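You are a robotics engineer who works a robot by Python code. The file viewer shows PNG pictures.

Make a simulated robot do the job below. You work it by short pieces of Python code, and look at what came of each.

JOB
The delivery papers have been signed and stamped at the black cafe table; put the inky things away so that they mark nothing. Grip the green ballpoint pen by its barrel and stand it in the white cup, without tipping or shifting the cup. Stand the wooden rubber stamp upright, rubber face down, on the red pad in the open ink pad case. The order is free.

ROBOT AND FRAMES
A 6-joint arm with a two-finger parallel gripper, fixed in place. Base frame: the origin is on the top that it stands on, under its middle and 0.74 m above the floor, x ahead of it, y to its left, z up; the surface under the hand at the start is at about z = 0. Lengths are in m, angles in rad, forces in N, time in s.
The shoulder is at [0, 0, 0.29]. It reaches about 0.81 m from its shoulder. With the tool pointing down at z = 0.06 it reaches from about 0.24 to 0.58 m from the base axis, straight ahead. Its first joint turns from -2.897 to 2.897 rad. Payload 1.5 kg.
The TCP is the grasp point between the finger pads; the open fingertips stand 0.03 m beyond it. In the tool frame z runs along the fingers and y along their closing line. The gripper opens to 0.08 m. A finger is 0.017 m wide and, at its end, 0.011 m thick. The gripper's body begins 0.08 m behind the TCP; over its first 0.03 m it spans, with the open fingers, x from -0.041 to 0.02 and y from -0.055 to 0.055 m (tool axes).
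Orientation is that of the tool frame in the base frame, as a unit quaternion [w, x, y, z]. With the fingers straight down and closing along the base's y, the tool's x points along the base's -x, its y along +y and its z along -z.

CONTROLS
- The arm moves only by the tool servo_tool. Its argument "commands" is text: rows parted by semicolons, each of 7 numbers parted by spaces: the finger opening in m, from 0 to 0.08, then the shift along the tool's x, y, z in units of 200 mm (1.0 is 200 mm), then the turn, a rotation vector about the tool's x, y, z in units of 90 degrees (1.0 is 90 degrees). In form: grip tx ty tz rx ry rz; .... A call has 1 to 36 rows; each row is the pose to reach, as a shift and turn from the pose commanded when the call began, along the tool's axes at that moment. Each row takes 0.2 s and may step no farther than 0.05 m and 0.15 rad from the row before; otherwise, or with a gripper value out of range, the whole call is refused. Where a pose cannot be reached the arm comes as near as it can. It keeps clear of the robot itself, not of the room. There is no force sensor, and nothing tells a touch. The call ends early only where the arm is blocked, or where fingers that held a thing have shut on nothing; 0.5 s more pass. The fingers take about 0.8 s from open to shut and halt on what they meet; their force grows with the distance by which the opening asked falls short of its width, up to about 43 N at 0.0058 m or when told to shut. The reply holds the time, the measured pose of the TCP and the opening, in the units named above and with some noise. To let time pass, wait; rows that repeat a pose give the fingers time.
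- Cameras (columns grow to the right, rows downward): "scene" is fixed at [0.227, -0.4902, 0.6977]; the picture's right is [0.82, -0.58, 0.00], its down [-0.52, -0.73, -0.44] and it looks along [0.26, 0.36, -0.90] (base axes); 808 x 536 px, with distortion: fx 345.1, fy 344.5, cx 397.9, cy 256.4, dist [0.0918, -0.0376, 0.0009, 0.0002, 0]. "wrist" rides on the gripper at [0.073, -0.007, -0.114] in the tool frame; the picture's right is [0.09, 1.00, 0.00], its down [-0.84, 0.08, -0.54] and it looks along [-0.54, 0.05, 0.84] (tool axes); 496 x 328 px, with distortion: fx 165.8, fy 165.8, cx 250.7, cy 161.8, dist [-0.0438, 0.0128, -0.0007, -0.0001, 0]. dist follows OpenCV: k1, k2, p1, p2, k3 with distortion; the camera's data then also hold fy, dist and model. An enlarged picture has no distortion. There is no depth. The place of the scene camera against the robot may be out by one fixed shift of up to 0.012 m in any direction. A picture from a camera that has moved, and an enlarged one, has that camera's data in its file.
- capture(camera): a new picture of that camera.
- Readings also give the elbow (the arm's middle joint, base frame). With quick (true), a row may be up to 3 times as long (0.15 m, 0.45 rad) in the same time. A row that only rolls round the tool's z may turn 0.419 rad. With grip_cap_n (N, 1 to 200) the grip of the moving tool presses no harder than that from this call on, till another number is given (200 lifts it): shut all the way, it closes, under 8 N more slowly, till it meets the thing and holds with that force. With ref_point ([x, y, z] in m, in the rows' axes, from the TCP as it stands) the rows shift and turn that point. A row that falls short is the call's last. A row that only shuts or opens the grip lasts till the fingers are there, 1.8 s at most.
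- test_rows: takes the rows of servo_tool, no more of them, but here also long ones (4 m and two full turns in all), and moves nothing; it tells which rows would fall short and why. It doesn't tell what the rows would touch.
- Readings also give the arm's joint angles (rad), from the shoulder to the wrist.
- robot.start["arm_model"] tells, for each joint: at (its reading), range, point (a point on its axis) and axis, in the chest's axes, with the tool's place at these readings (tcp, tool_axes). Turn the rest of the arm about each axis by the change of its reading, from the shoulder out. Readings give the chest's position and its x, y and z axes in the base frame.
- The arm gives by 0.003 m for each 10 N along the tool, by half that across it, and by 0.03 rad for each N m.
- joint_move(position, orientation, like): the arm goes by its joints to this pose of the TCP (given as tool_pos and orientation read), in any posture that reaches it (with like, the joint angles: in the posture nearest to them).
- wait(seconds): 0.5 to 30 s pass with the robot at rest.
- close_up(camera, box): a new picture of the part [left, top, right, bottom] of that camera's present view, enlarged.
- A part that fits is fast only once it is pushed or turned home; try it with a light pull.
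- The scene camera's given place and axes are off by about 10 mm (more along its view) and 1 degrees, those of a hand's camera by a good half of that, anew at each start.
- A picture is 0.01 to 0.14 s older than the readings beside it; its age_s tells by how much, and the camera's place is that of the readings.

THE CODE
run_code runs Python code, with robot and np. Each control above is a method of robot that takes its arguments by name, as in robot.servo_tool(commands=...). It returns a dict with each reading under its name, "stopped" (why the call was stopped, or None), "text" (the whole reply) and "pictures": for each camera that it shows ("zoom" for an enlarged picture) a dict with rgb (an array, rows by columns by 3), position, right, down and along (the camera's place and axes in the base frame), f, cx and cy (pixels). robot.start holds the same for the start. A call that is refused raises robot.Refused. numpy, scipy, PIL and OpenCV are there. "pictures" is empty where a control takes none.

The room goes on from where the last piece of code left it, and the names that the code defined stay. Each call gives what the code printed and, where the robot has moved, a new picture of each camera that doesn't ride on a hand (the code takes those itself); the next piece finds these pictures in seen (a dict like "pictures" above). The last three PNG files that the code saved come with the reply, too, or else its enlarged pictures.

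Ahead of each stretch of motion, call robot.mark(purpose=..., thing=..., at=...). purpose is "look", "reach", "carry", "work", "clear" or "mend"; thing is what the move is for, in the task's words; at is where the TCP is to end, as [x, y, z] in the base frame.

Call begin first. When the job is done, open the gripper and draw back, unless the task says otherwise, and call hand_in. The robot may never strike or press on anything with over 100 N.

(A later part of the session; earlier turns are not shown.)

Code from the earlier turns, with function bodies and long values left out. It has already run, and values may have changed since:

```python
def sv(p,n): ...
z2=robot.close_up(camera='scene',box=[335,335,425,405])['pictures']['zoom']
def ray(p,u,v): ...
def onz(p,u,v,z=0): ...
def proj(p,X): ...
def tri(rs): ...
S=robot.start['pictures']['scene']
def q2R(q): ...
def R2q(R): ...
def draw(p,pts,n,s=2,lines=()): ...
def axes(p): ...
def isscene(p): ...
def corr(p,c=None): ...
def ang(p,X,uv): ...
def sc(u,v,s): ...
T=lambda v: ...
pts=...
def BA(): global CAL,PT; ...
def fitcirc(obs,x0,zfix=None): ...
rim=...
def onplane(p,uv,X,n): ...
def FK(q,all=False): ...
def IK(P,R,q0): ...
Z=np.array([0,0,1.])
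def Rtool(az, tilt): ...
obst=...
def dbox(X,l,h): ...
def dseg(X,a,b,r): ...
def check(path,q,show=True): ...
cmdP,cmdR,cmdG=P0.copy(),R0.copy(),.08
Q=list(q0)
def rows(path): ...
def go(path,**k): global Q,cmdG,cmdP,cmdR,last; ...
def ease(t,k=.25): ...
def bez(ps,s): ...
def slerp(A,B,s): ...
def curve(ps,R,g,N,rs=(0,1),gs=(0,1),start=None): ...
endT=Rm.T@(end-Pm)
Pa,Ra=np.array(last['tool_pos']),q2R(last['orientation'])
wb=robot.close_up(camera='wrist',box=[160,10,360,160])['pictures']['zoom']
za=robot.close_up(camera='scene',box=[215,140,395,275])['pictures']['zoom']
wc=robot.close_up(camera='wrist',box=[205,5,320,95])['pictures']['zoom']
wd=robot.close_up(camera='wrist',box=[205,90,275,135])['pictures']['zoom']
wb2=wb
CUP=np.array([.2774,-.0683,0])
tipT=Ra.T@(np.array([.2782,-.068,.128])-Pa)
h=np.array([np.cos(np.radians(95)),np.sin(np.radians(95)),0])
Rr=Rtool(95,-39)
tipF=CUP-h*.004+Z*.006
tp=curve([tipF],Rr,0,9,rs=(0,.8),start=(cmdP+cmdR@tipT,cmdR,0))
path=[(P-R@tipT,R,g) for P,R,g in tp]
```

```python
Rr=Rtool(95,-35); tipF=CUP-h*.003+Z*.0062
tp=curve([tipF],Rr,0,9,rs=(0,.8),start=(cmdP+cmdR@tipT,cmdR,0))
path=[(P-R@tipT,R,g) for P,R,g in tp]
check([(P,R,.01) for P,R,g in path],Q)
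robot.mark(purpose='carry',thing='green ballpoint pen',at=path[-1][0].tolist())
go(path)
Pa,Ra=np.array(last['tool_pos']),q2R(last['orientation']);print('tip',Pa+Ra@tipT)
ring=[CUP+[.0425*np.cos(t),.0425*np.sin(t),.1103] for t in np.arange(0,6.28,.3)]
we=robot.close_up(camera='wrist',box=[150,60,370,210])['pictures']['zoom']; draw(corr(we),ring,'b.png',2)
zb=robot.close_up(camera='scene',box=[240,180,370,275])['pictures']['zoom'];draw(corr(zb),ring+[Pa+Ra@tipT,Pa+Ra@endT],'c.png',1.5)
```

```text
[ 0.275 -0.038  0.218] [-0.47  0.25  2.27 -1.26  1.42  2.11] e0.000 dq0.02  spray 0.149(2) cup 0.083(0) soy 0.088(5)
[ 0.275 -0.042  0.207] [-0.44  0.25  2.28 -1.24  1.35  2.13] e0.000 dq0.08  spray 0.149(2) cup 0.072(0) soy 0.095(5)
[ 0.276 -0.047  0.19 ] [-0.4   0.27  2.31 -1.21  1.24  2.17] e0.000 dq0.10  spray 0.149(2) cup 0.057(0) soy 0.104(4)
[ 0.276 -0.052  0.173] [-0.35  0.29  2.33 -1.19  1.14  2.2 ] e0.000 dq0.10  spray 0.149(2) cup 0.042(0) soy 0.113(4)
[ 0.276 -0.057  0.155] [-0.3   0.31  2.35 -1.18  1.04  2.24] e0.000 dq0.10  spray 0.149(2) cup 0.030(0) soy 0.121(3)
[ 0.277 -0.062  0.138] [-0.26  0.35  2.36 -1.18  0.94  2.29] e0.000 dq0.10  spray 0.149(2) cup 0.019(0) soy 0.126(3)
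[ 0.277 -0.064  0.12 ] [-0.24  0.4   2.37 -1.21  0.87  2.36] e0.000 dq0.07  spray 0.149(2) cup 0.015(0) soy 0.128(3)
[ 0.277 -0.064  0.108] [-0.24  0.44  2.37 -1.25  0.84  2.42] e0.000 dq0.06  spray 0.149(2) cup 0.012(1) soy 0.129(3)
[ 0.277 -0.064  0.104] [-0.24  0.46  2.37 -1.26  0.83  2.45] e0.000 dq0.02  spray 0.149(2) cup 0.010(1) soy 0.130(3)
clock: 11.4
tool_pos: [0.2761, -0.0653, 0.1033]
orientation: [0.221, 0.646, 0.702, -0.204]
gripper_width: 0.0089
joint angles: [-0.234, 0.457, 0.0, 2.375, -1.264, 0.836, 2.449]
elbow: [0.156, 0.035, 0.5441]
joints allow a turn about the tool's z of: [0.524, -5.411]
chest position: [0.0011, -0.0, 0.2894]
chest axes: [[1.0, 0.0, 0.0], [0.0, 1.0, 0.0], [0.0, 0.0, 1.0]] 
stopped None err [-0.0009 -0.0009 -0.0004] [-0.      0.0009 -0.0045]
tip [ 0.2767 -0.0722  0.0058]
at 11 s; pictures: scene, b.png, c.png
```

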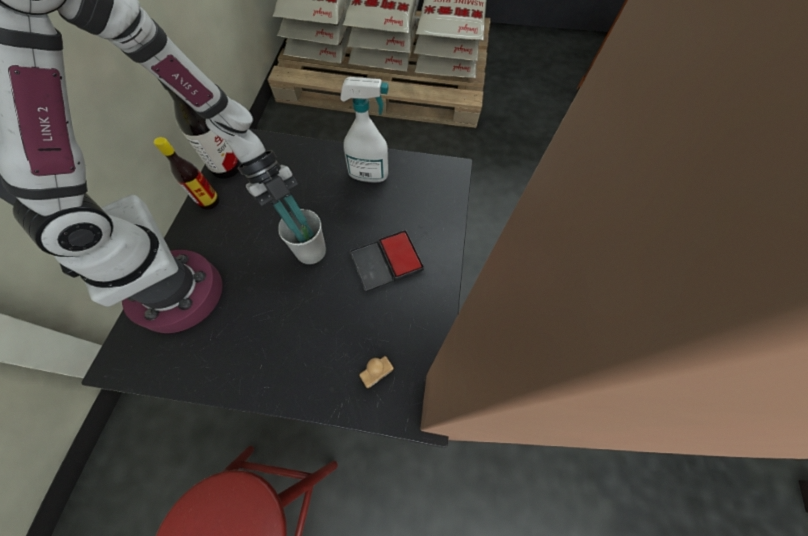

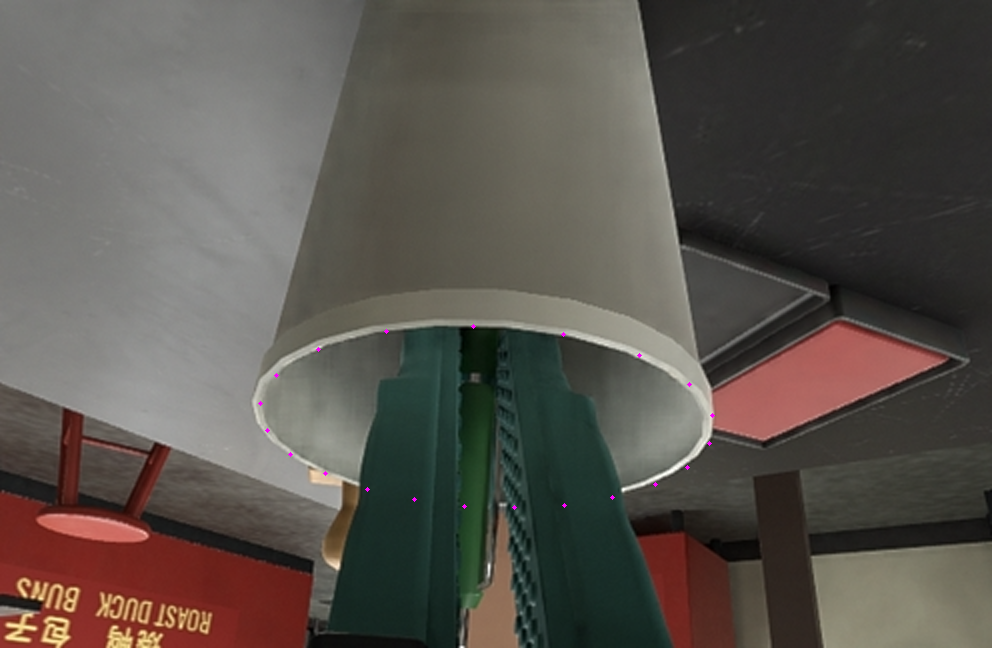

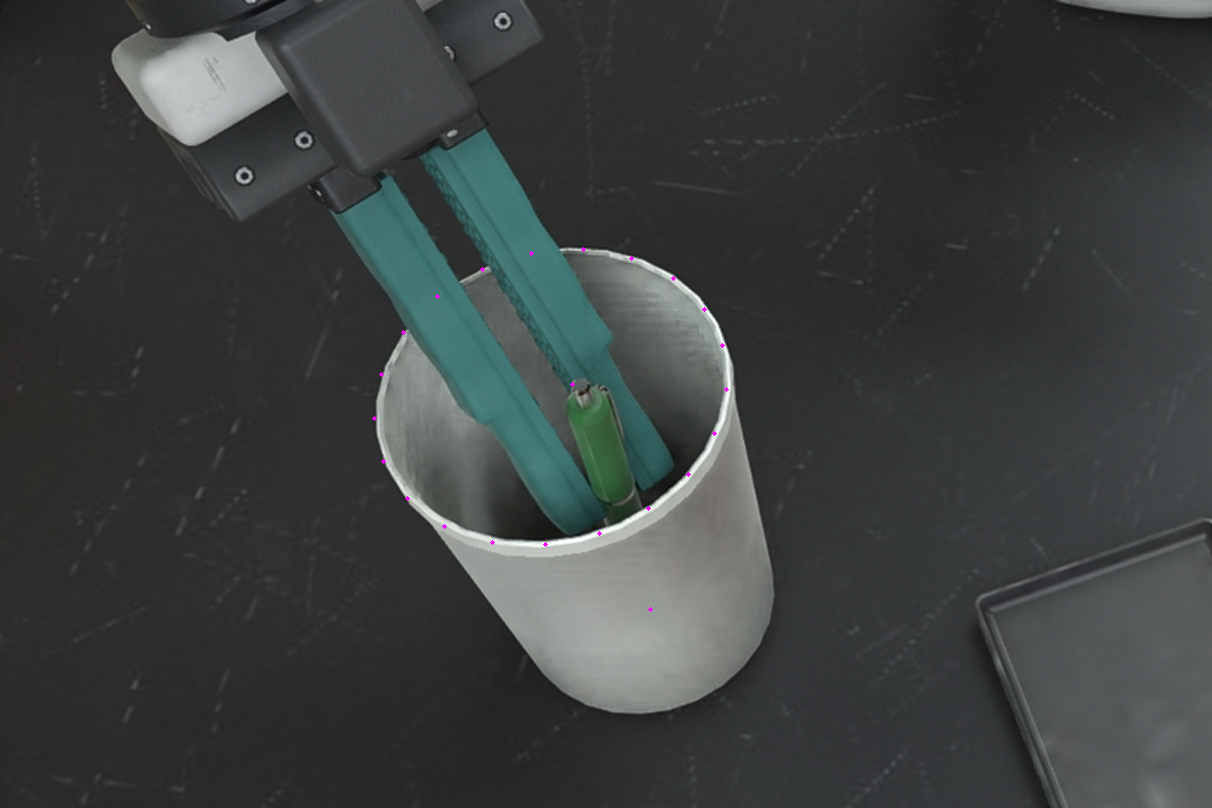

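```python
cw,cz=corr(wd),corr(z2)
for a,b in [((258,197),(245,305)),((549,232),(445,165)),((532,290),(507,261)),((260,252),(305,405)),((376,517),(367,238)),((382,440),(367,250))]:
    print(tri([ray(cw,*sc(*a,2)),ray(cz,*b)]))
K=tri([ray(cw,*sc(382,440,2)),ray(cz,367,250)])[0]
print('knob dia',np.linalg.norm(onz(cz,300,250,K[2])-onz(cz,434,250,K[2])))
print('rubber',onz(cw,*sc(273,125,2)),onz(cw,*sc(546,164,2)))
print('pillar',[onz(cw,*sc(*q,2)) for q in [(450,398),(680,345),(833,404),(925,385)]],[onz(corr(S),*q) for q in[(422,430),(427,375)]])
```

```text
(array([ 0.2225, -0.3701,  0.0182]), [0.0012357788204618604, 0.0012357788204618008])
(array([ 0.2827, -0.3703,  0.0167]), [0.00048534694510749037, 0.00048534694510744716])
(array([ 0.282 , -0.3985,  0.0169]), [0.0006089550798002185, 0.0006089550798002012])
(array([ 0.2222, -0.398 ,  0.0171]), [0.0010495889740766678, 0.0010495889740766982])
(array([ 0.2529, -0.3849,  0.0785]), [0.0010881574758142389, 0.001088157475814304])
(array([ 0.2525, -0.3842,  0.0617]), [0.0009296071415607573, 0.000929607141560708])
knob dia 0.03120372243491958
rubber [ 0.2226 -0.3738  0.    ] [ 0.2805 -0.3734  0.    ]
pillar [array([ 0.2684, -0.5062,  0.    ]), array([ 0.3227, -0.4537,  0.    ]), array([ 0.3673, -0.4767,  0.    ]), array([ 0.3869, -0.4574, -0.    ])] [array([ 0.2666, -0.5134,  0.    ]), array([ 0.3316, -0.4441,  0.    ])]
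at 11 s; pictures: none, as the robot has not moved
```

```python
Pout=cmdP+h*.012+Z*.09
robot.mark(purpose='clear',thing='green ballpoint pen',at=Pout.tolist())
path=[(cmdP,cmdR,.018)]+curve([cmdP+h*.016+Z*.04,Pout],Rtool(95,-30),.03,6,gs=(.6,1),rs=(.3,1),start=(cmdP,cmdR,.018))
check(path,Q)
go(path)
we=robot.close_up(camera='wrist',box=[150,20,370,170])['pictures']['zoom']; draw(corr(we),ring,'b.png',2)
zb=robot.close_up(camera='scene',box=[240,180,370,275])['pictures']['zoom'];draw(corr(zb),ring,'c.png',1.5)
```

```text
[ 0.277 -0.064  0.104] [-0.24  0.46  2.37 -1.26  0.83  2.45] e0.000 dq0.00  spray 0.149(2) cup 0.008(1) soy 0.130(3)
[ 0.277 -0.062  0.11 ] [-0.25  0.44  2.37 -1.24  0.85  2.41] e0.000 dq0.03  spray 0.149(2) cup 0.009(1) soy 0.127(3)
[ 0.276 -0.057  0.127] [-0.26  0.38  2.37 -1.18  0.9   2.32] e0.000 dq0.09  spray 0.149(2) cup 0.016(1) soy 0.122(3)
[ 0.276 -0.053  0.146] [-0.26  0.3   2.36 -1.11  0.95  2.21] e0.000 dq0.12  spray 0.149(2) cup 0.021(0) soy 0.124(3)
[ 0.276 -0.052  0.167] [-0.25  0.22  2.34 -1.04  0.99  2.08] e0.000 dq0.13  spray 0.149(2) cup 0.032(0) soy 0.133(3)
[ 0.276 -0.052  0.186] [-0.23  0.16  2.32 -0.99  1.04  1.95] e0.000 dq0.12  spray 0.150(2) cup 0.048(0) soy 0.145(3)
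[ 0.276 -0.052  0.194] [-0.22  0.13  2.31 -0.97  1.06  1.91] e0.000 dq0.05  spray 0.151(2) cup 0.054(0) soy 0.145(3)
clock: 13.4
tool_pos: [0.2758, -0.053, 0.1939]
orientation: [0.189, 0.651, 0.714, -0.174]
gripper_width: 0.0298
joint angles: [-0.218, 0.131, 0.0, 2.311, -0.965, 1.051, 1.902]
elbow: [0.067, 0.0164, 0.5842]
joints allow a turn about the tool's z of: [1.047, -4.887]
chest position: [0.0011, -0.0, 0.2894]
chest axes: [[1.0, 0.0, 0.0], [0.0, 1.0, 0.0], [0.0, 0.0, 1.0]] 
stopped None err [-0.0001 -0.0006  0.0002] [0.0036 0.0027 0.0043]
at 13 s; pictures: scene, b.png, c.png
```

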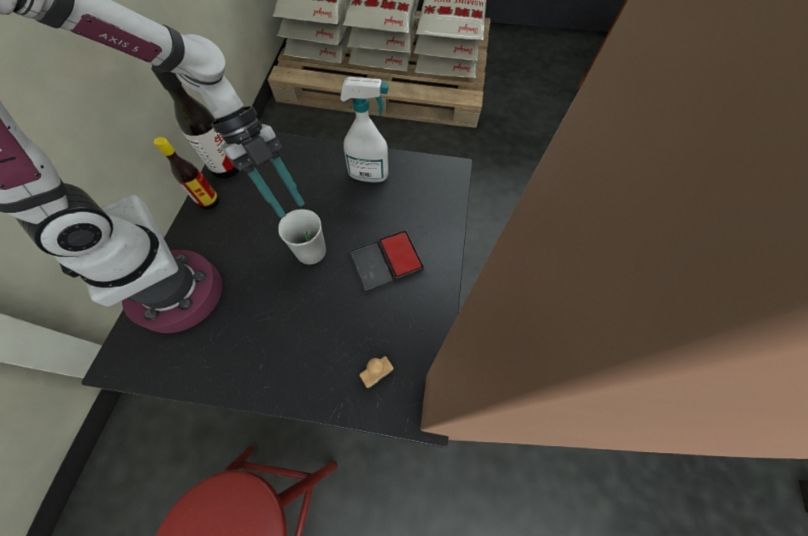

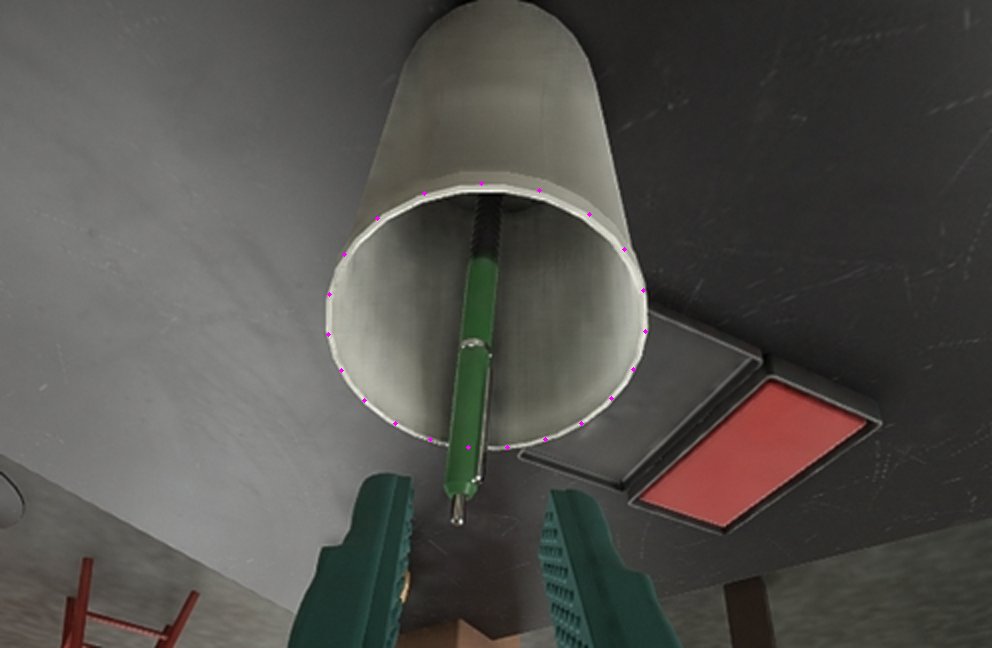

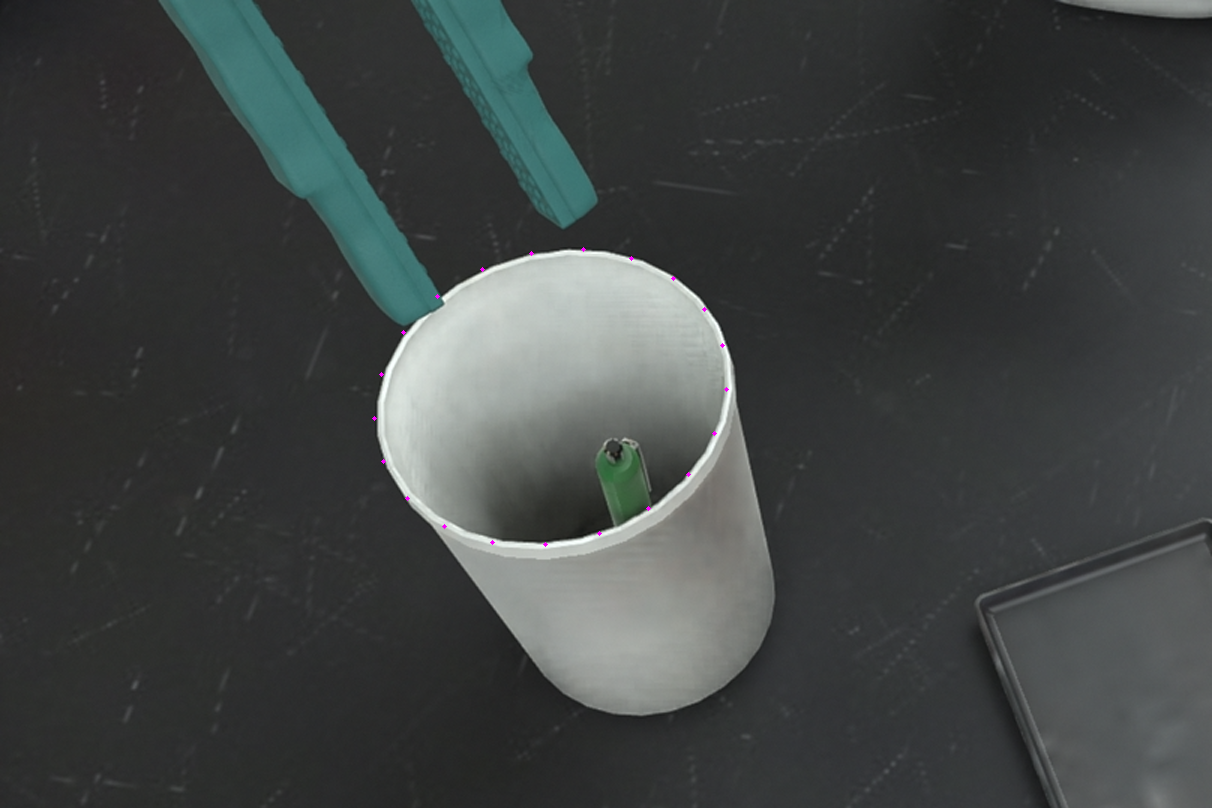

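```python
ST=np.array([.2524,-.3843,0])
obst['cup']=np.vstack([obst['cup'],[CUP-h*.048+Z*.145]])
a_,b_,c_=np.array([.267,-.513,0]),np.array([.332,-.444,0]),np.array([.367,-.477,0])
obst['pillar']=np.array([p+(q-p)*s+Z*z for p,q in((a_,b_),(b_,c_),(c_,c_+[.03,.03,0])) for s in np.linspace(0,1,10) for z in np.arange(0,.7,.015)])
obst.pop('soy')
Rs=Rtool(90,0); Ps=ST+Z*.072; pre=ST+Z*.125
path=curve([[.275,-.17,.225],ST+[0,.02,.20],pre],Rs,.06,13)
q=check(path+[(Ps,Rs,.06)],Q)
PAD=sum(PT[k] for k in('p1','p2','p3','p4'))/4;d=PT['p2']-PT['p1']+PT['p3']-PT['p4'];azpad=np.degrees(np.arctan2(d[1],d[0]));print(PAD,azpad)
_=check(curve([Ps+Z*.07,PAD+Z*.14,PAD+Z*.09],Rtool(90+azpad,0),.03,14,start=(Ps,Rs,.03),rs=(.1,1)),q)
```

```text
[ 0.276 -0.058  0.195] [-0.19  0.12  2.31 -0.96  1.05  1.88] e0.000 dq0.02  spray 0.152(2) cup 0.046(0) pillar 0.367(0)
[ 0.275 -0.076  0.199] [-0.11  0.09  2.31 -0.94  1.01  1.8 ] e0.000 dq0.08  spray 0.159(2) cup 0.037(0) pillar 0.350(0)
[ 0.274 -0.106  0.204] [ 0.03  0.07  2.3  -0.88  0.96  1.66] e0.000 dq0.15  spray 0.174(2) cup 0.028(0) pillar 0.320(0)
[ 0.272 -0.148  0.207] [ 0.23  0.07  2.27 -0.8   0.89  1.45] e0.000 dq0.21  spray 0.202(2) cup 0.047(0) pillar 0.280(0)
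[ 0.269 -0.192  0.206] [ 0.42  0.1   2.21 -0.69  0.84  1.21] e0.000 dq0.23  spray 0.227(3) cup 0.083(0) pillar 0.238(0)
[ 0.266 -0.234  0.202] [ 0.58  0.17  2.12 -0.57  0.82  0.99] e0.000 dq0.23  spray 0.256(3) cup 0.120(0) pillar 0.192(2)
[ 0.262 -0.275  0.195] [ 0.71  0.26  2.   -0.47  0.84  0.78] e0.000 dq0.21  spray 0.286(3) cup 0.128(3) pillar 0.146(2)
[ 0.259 -0.311  0.185] [ 0.81  0.37  1.88 -0.4   0.89  0.61] e0.000 dq0.17  spray 0.314(3) cup 0.142(3) pillar 0.105(2)
[ 0.256 -0.342  0.171] [ 0.89  0.48  1.75 -0.35  0.94  0.48] e0.000 dq0.13  spray 0.337(3) cup 0.159(3) pillar 0.071(2)
[ 0.254 -0.366  0.154] [ 0.94  0.58  1.64 -0.32  1.    0.38] e0.000 dq0.12  spray 0.358(3) cup 0.174(3) pillar 0.045(2)
[ 0.253 -0.378  0.139] [ 0.97  0.66  1.56 -0.3   1.05  0.32] e0.000 dq0.08  spray 0.370(3) cup 0.182(3) pillar 0.032(2)
[ 0.252 -0.383  0.129] [ 0.99  0.7   1.52 -0.29  1.07  0.3 ] e0.000 dq0.04  spray 0.376(3) cup 0.185(3) pillar 0.028(2)
[ 0.252 -0.384  0.125] [ 0.99  0.71  1.51 -0.29  1.07  0.29] e0.000 dq0.01  spray 0.377(3) cup 0.185(3) pillar 0.027(2)
[ 0.252 -0.384  0.072] [ 0.99  0.82  1.53 -0.24  0.92  0.34] e0.000 dq0.15  spray 0.377(3) cup 0.170(3) pillar 0.027(2)
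[ 0.4426 -0.199   0.0128] 76.75253131000684
[ 0.253 -0.384  0.075] [ 0.99  0.81  1.53 -0.25  0.93  0.34] e0.000 dq0.01  spray 0.377(3) cup 0.170(3) pillar 0.027(2)
[ 0.254 -0.383  0.083] [ 0.98  0.79  1.53 -0.25  0.95  0.33] e0.000 dq0.02  spray 0.376(3) cup 0.170(3) pillar 0.027(2)
[ 0.26  -0.377  0.095] [ 0.97  0.77  1.54 -0.26  0.98  0.29] e0.000 dq0.04  spray 0.370(3) cup 0.166(3) pillar 0.028(2)
[ 0.275 -0.362  0.109] [ 0.92  0.73  1.55 -0.27  1.01  0.23] e0.000 dq0.06  spray 0.355(3) cup 0.156(3) pillar 0.044(2)
[ 0.296 -0.342  0.12 ] [ 0.86  0.7   1.56 -0.28  1.03  0.15] e0.000 dq0.08  spray 0.336(3) cup 0.143(3) pillar 0.053(5)
[ 0.321 -0.318  0.128] [ 0.78  0.69  1.55 -0.28  1.06  0.08] e0.000 dq0.08  spray 0.306(2) cup 0.130(3) pillar 0.072(4)
[ 0.348 -0.292  0.132] [ 0.7   0.68  1.54 -0.29  1.08  0.01] e0.000 dq0.08  spray 0.271(2) cup 0.120(3) pillar 0.084(2)
[ 0.374 -0.265  0.134] [ 0.62  0.7   1.51 -0.3   1.1  -0.06] e0.000 dq0.08  spray 0.237(2) cup 0.114(3) pillar 0.111(2)
[ 0.399 -0.241  0.132] [ 0.54  0.72  1.47 -0.3   1.12 -0.13] e0.000 dq0.07  spray 0.207(2) cup 0.111(3) pillar 0.133(2)
[ 0.42  -0.221  0.127] [ 0.48  0.76  1.42 -0.31  1.13 -0.22] e0.000 dq0.09  spray 0.182(2) cup 0.108(3) pillar 0.157(2)
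[ 0.435 -0.207  0.118] [ 0.44  0.79  1.39 -0.31  1.13 -0.32] e0.000 dq0.10  spray 0.162(2) cup 0.105(3) pillar 0.178(2)
[ 0.441 -0.201  0.11 ] [ 0.43  0.82  1.37 -0.3   1.12 -0.41] e0.000 dq0.09  spray 0.152(2) cup 0.101(3) pillar 0.191(2)
[ 0.443 -0.199  0.105] [ 0.42  0.83  1.37 -0.3   1.1  -0.47] e0.000 dq0.06  spray 0.147(2) cup 0.097(3) pillar 0.194(2)
[ 0.443 -0.199  0.103] [ 0.42  0.83  1.37 -0.3   1.1  -0.49] e0.000 dq0.02  spray 0.146(2) cup 0.096(3) pillar 0.195(2)
at 13 s; pictures: none, as the robot has not moved
```

```python
Rs=Rtool(100,0)
path=curve([[.275,-.17,.23],ST+[0,.02,.20],pre],Rs,.06,13)
robot.mark(purpose='reach',thing='wooden rubber stamp',at=Ps.tolist())
go(path)
sp=[ST+[x,y,.017] for x in(-.0305,.0305) for y in(-.0145,.0145)]+[ST+Z*.078,ST+Z*.062]
wf=robot.close_up(camera='wrist',box=[190,55,330,150])['pictures']['zoom']; draw(corr(wf),sp,'b.png',2)
```

```text
clock: 16.6
tool_pos: [0.2537, -0.3841, 0.1248]
orientation: [-0.002, 0.643, 0.766, 0.001]
gripper_width: 0.0608
joint angles: [0.988, 0.717, 0.0, 1.506, -0.29, 1.077, 0.119]
elbow: [0.1212, -0.1832, 0.4947]
joints allow a turn about the tool's z of: [2.793, -3.142]
chest position: [0.0011, -0.0, 0.2894]
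chest axes: [[1.0, 0.0, 0.0], [0.0, 1.0, 0.0], [0.0, 0.0, 1.0]] 
stopped None err [ 0.0013  0.0002 -0.0002] [ 0.0041  0.0018 -0.0004]
at 17 s; pictures: scene, b.png
```

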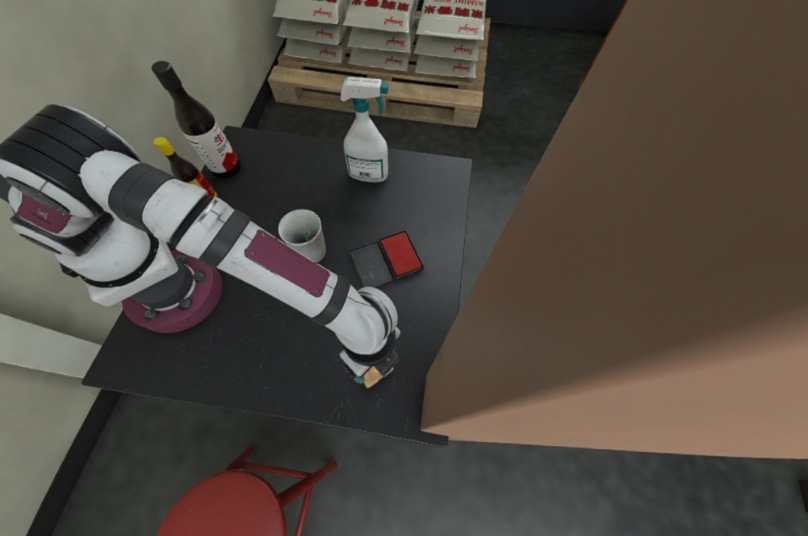

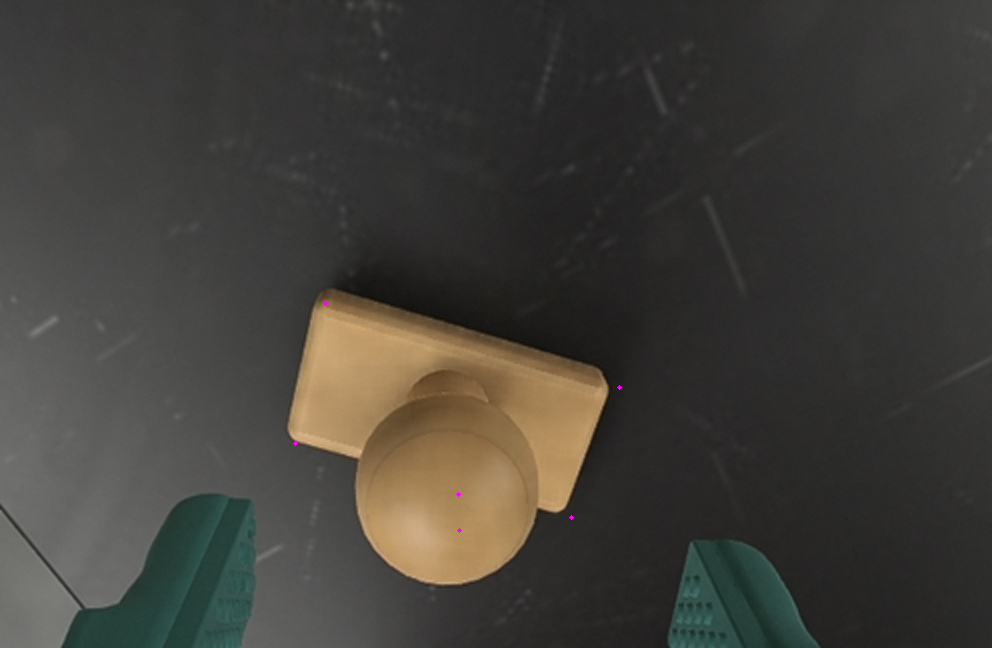

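```python
cf=corr(wf)
cs=[onz(cf,*sc(*q,2),.0165) for q in [(316,302),(612,386),(565,517),(285,440)]];print(cs,np.mean(cs,0))
k=onz(cf,*sc(447,491,2),.062);print(k)
ST=np.array([*((np.mean(cs,0)+k)/2)[:2],0]);d=cs[1]-cs[0]+cs[2]-cs[3];azs=np.degrees(np.arctan2(d[1],d[0]));print(ST,azs)
Ps=ST+Z*.072
robot.mark(purpose='reach',thing='wooden rubber stamp',at=Ps.tolist())
go(curve([Ps],Rs,.05,5)+[(Ps,Rs,0.)],grip_cap_n=25)
Pm,Rm=np.array(last['tool_pos']),q2R(last['orientation'])
sp=[ST+[x,y,.017] for x in(-.0305,.0305) for y in(-.0145,.0145)]+[ST+Z*.078,ST+Z*.062]
wg=robot.close_up(camera='wrist',box=[180,85,330,200])['pictures']['zoom']; draw(corr(wg),sp,'b.png',2)
```

```text
[array([ 0.2201, -0.3702,  0.0165]), array([ 0.2816, -0.37  ,  0.0165]), array([ 0.2817, -0.3992,  0.0165]), array([ 0.2197, -0.3988,  0.0165])] [ 0.2508 -0.3846  0.0165]
[ 0.2505 -0.3843  0.062 ]
[ 0.2506 -0.3844  0.    ] -0.0686574784463113
clock: 19.1
tool_pos: [0.2512, -0.3857, 0.0719]
orientation: [-0.002, 0.644, 0.765, 0.001]
gripper_width: 0.03
joint angles: [0.993, 0.824, 0.0, 1.525, -0.244, 0.932, 0.159]
elbow: [0.1302, -0.2004, 0.4734]
joints allow a turn about the tool's z of: [2.793, -3.142]
chest position: [0.0011, -0.0, 0.2894]
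chest axes: [[1.0, 0.0, 0.0], [0.0, 1.0, 0.0], [0.0, 0.0, 1.0]] 
stopped None err [ 0.0006 -0.0013 -0.0001] [ 0.0041  0.0018 -0.0032]
at 19 s; pictures: scene, b.png
```

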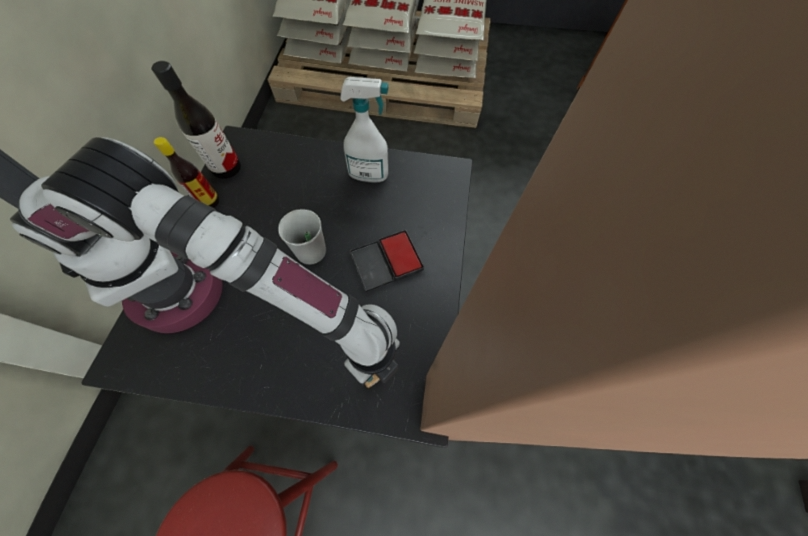

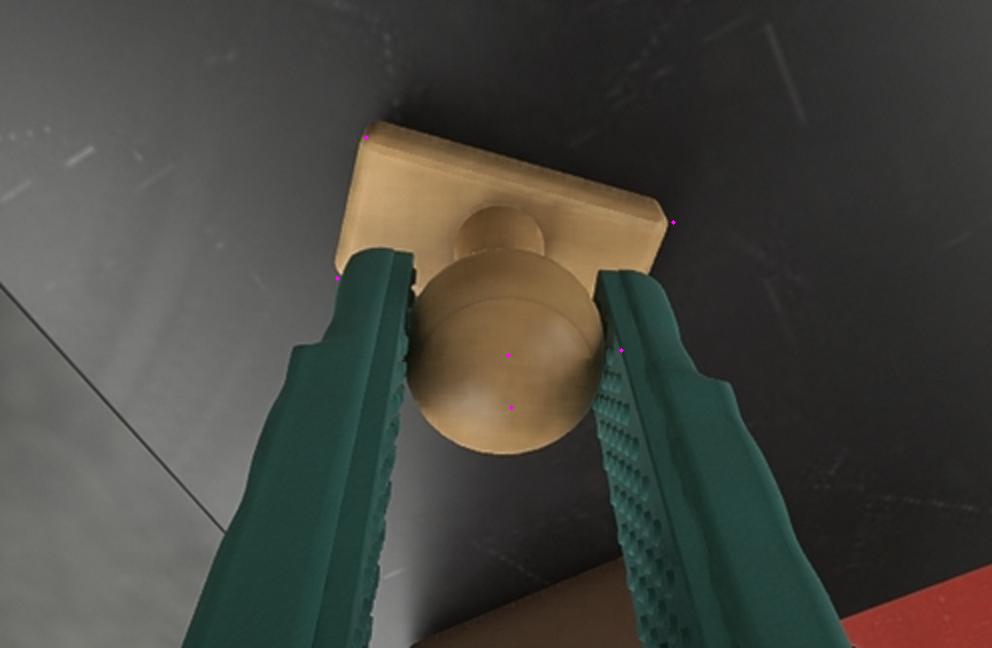

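```python
spT=[Rm.T@(X-Pm) for X in sp]; baseT=Rm.T@(ST-Pm)
Rp=Rtool(100+azpad-azs,0); Pp=PAD-Rp@baseT; print(Pp)
robot.mark(purpose='carry',thing='wooden rubber stamp',at=Pp.tolist())
go(curve([Ps+Z*.075,Pp+Z*.07,Pp+Z*.018],Rp,0,15,rs=(.05,1)))
Pa,Ra=np.array(last['tool_pos']),q2R(last['orientation'])
pp=[PT[k] for k in('p1','p2','p3','p4')]
wh=robot.close_up(camera='wrist',box=[170,75,340,200])['pictures']['zoom']; draw(corr(wh),pp+[Pa+Ra@v for v in spT],'b.png',2)
zh=robot.close_up(camera='scene',box=[345,210,455,290])['pictures']['zoom'];draw(corr(zh),pp+[Pa+Ra@v for v in spT],'c.png',1.5)
```

```text
[ 0.4437 -0.1987  0.0847]
clock: 21.3
tool_pos: [0.3459, -0.2879, 0.1334]
orientation: [0.001, 0.369, 0.93, 0.001]
gripper_width: 0.0103
joint angles: [0.693, 0.675, 0.0, 1.55, -0.288, 1.072, -0.227]
elbow: [0.1629, -0.135, 0.5054]
joints allow a turn about the tool's z of: [3.142, -2.793]
chest position: [0.0011, -0.0, 0.2894]
chest axes: [[1.0, 0.0, 0.0], [0.0, 1.0, 0.0], [0.0, 0.0, 1.0]]
stopped in row 8: the held thing left the tool; the commanded pose is now the measured one 
stopped stopped in row 8: the held thing left the tool; the commanded pose is now the measured one err [-0.0978 -0.0892  0.0307] [ 0.002  -0.0021 -0.7   ]
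at 21 s; pictures: scene, b.png, c.png
```

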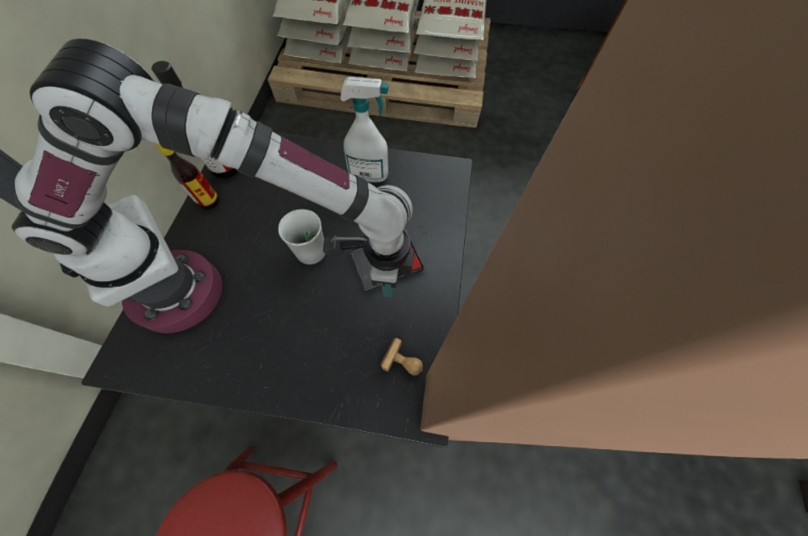

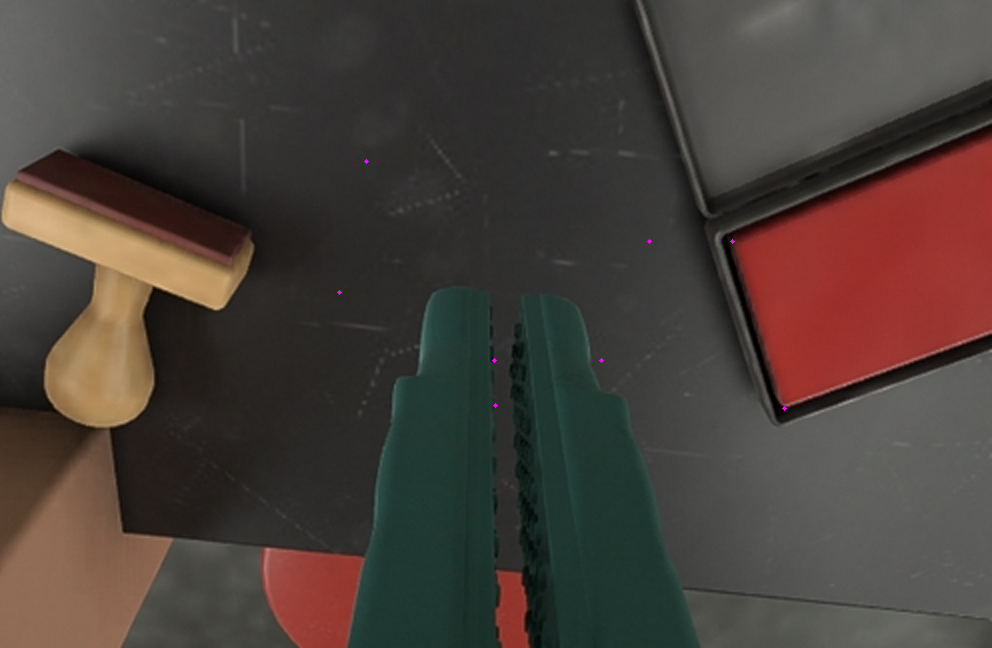

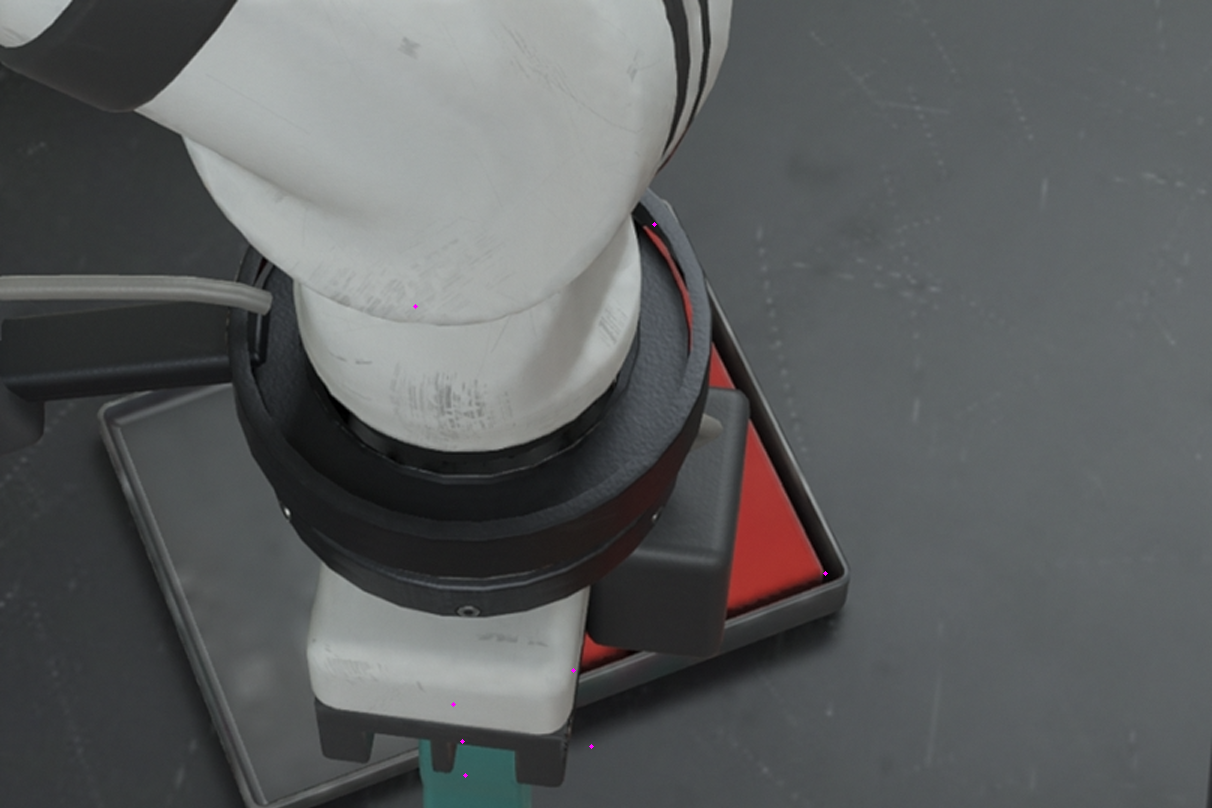

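```python
cmdP,cmdR,cmdG=Pa.copy(),Ra.copy(),last['gripper_width']
zi=robot.close_up(camera='scene',box=[360,325,450,395])['pictures']['zoom'];draw(zi,[],'a.png',1.5)
wi=robot.close_up(camera='wrist',box=[135,90,235,175])['pictures']['zoom']; draw(wi,[],'b.png',2)
wj=robot.capture(camera='wrist')['pictures']['wrist']; draw(wj,[],'c.png',2)
```

```text
at 21 s; pictures: a.png, b.png, c.png
```

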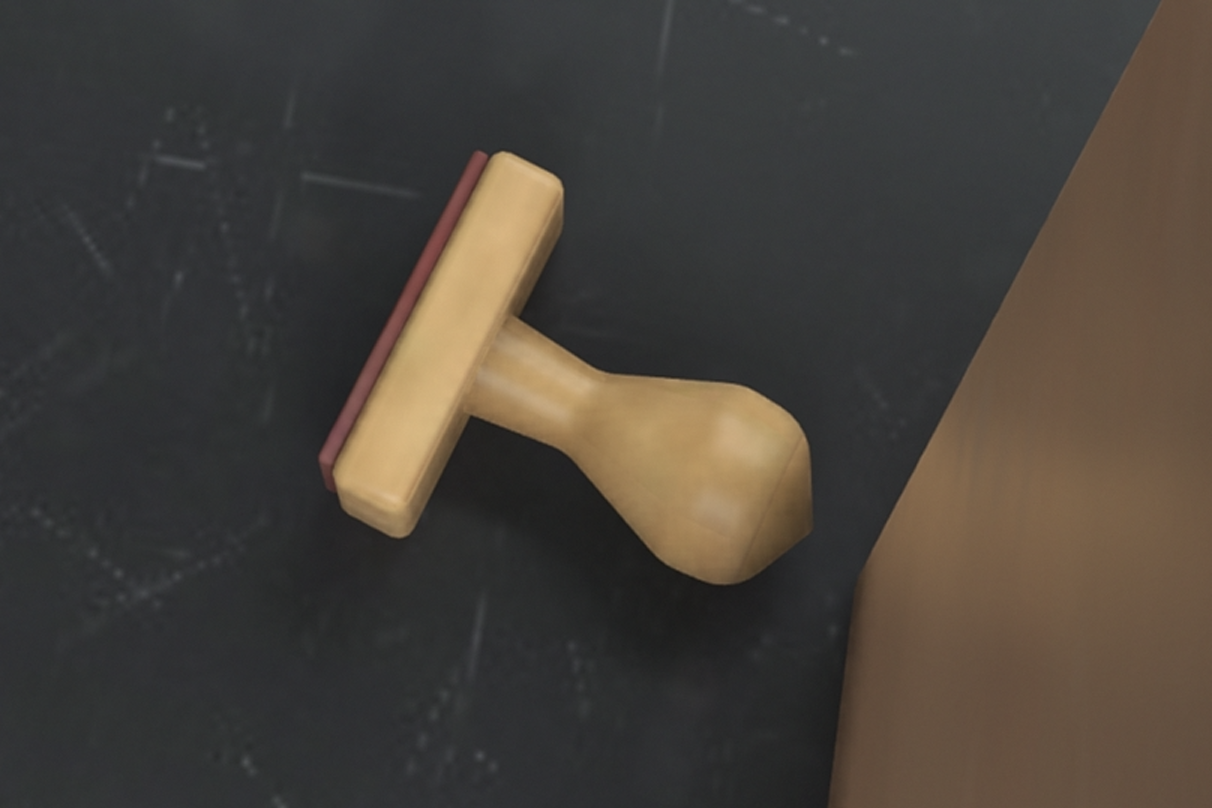

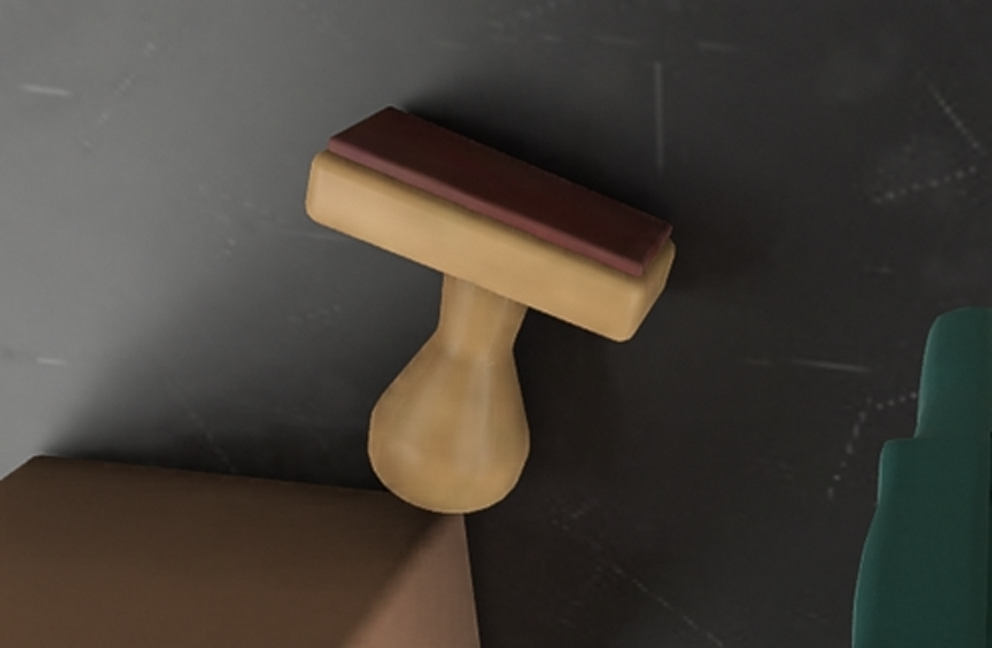

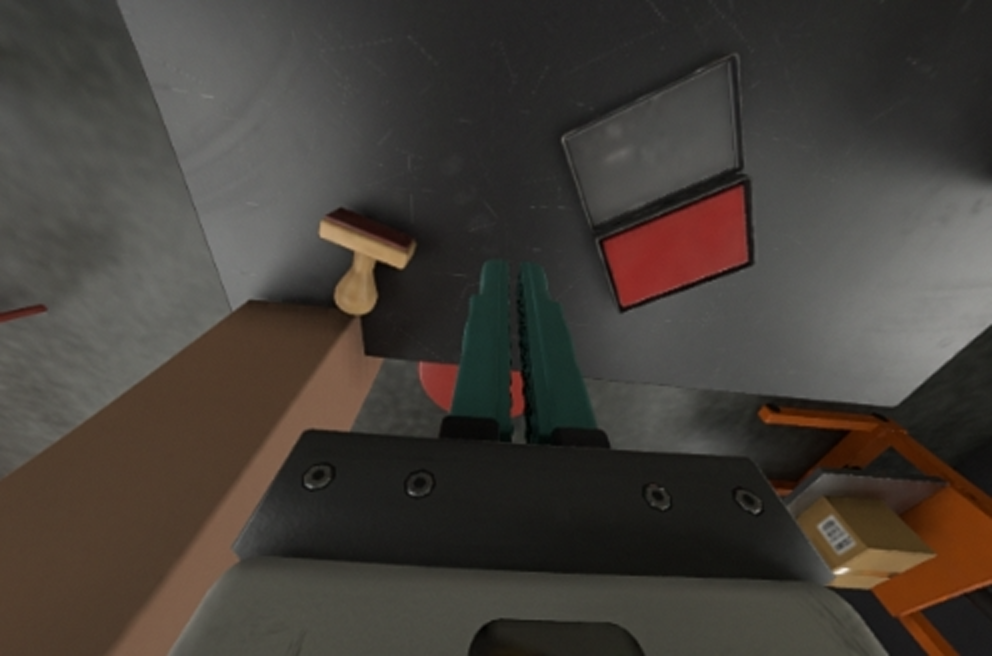

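```python
ci,cw=corr(zi),corr(wi)
for a,b in [((319,460),(331,139)),((477,151),(643,265)),((562,182),(624,342)),((403,512),(305,213)),((718,483),(449,438))]:
    print(tri([ray(ci,*sc(*a,1.5)),ray(cw,*sc(*b,2))]))
blk=[onz(ci,*sc(*q,1.5),.028) for q in [(331,477),(498,146),(566,181),(403,513)]];print(blk,np.mean(blk,0))
print('neck',[onz(ci,*sc(*q,1.5),.015) for q in [(516,317),(468,413),(604,372),(567,452)]],'apex',onz(ci,*sc(812,531,1.5),.0155))
print('pillar',[onz(cw,*sc(*q,2)) for q in [(38,457),(462,498)]],onz(corr(wj),*sc(365,356,2)),[onz(ci,*sc(*q,1.5)) for q in [(860,575),(829,800)]])
```

```text
(array([ 0.2652, -0.3801,  0.0295]), [0.0004556407651539, 0.0004556407651538634])
(array([ 0.3153, -0.3532,  0.0288]), [0.0005873583105281816, 0.0005873583105282378])
(array([ 0.3237, -0.3663,  0.0312]), [0.000639616066515343, 0.0006396160665153206])
(array([ 0.2711, -0.3948,  0.0302]), [0.0010736411425003975, 0.001073641142500386])
(array([ 0.318 , -0.4194,  0.018 ]), [0.000553340490030523, 0.0005533404900305901])
[array([ 0.2658, -0.3833,  0.028 ]), array([ 0.3194, -0.3544,  0.028 ]), array([ 0.3254, -0.3659,  0.028 ]), array([ 0.2722, -0.3948,  0.028 ])] [ 0.2957 -0.3746  0.028 ]
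neck [array([ 0.307 , -0.3774,  0.015 ]), array([ 0.2913, -0.3857,  0.015 ]), array([ 0.3139, -0.3934,  0.015 ]), array([ 0.3012, -0.4005,  0.015 ])] apex [ 0.327  -0.4343  0.0155]
pillar [array([ 0.2642, -0.5127,  0.    ]), array([ 0.3316, -0.4427,  0.    ])] [ 0.3683 -0.4792  0.    ] [array([ 0.3317, -0.4433,  0.    ]), array([ 0.306 , -0.4686,  0.    ])]
at 21 s; pictures: none, as the robot has not moved
```

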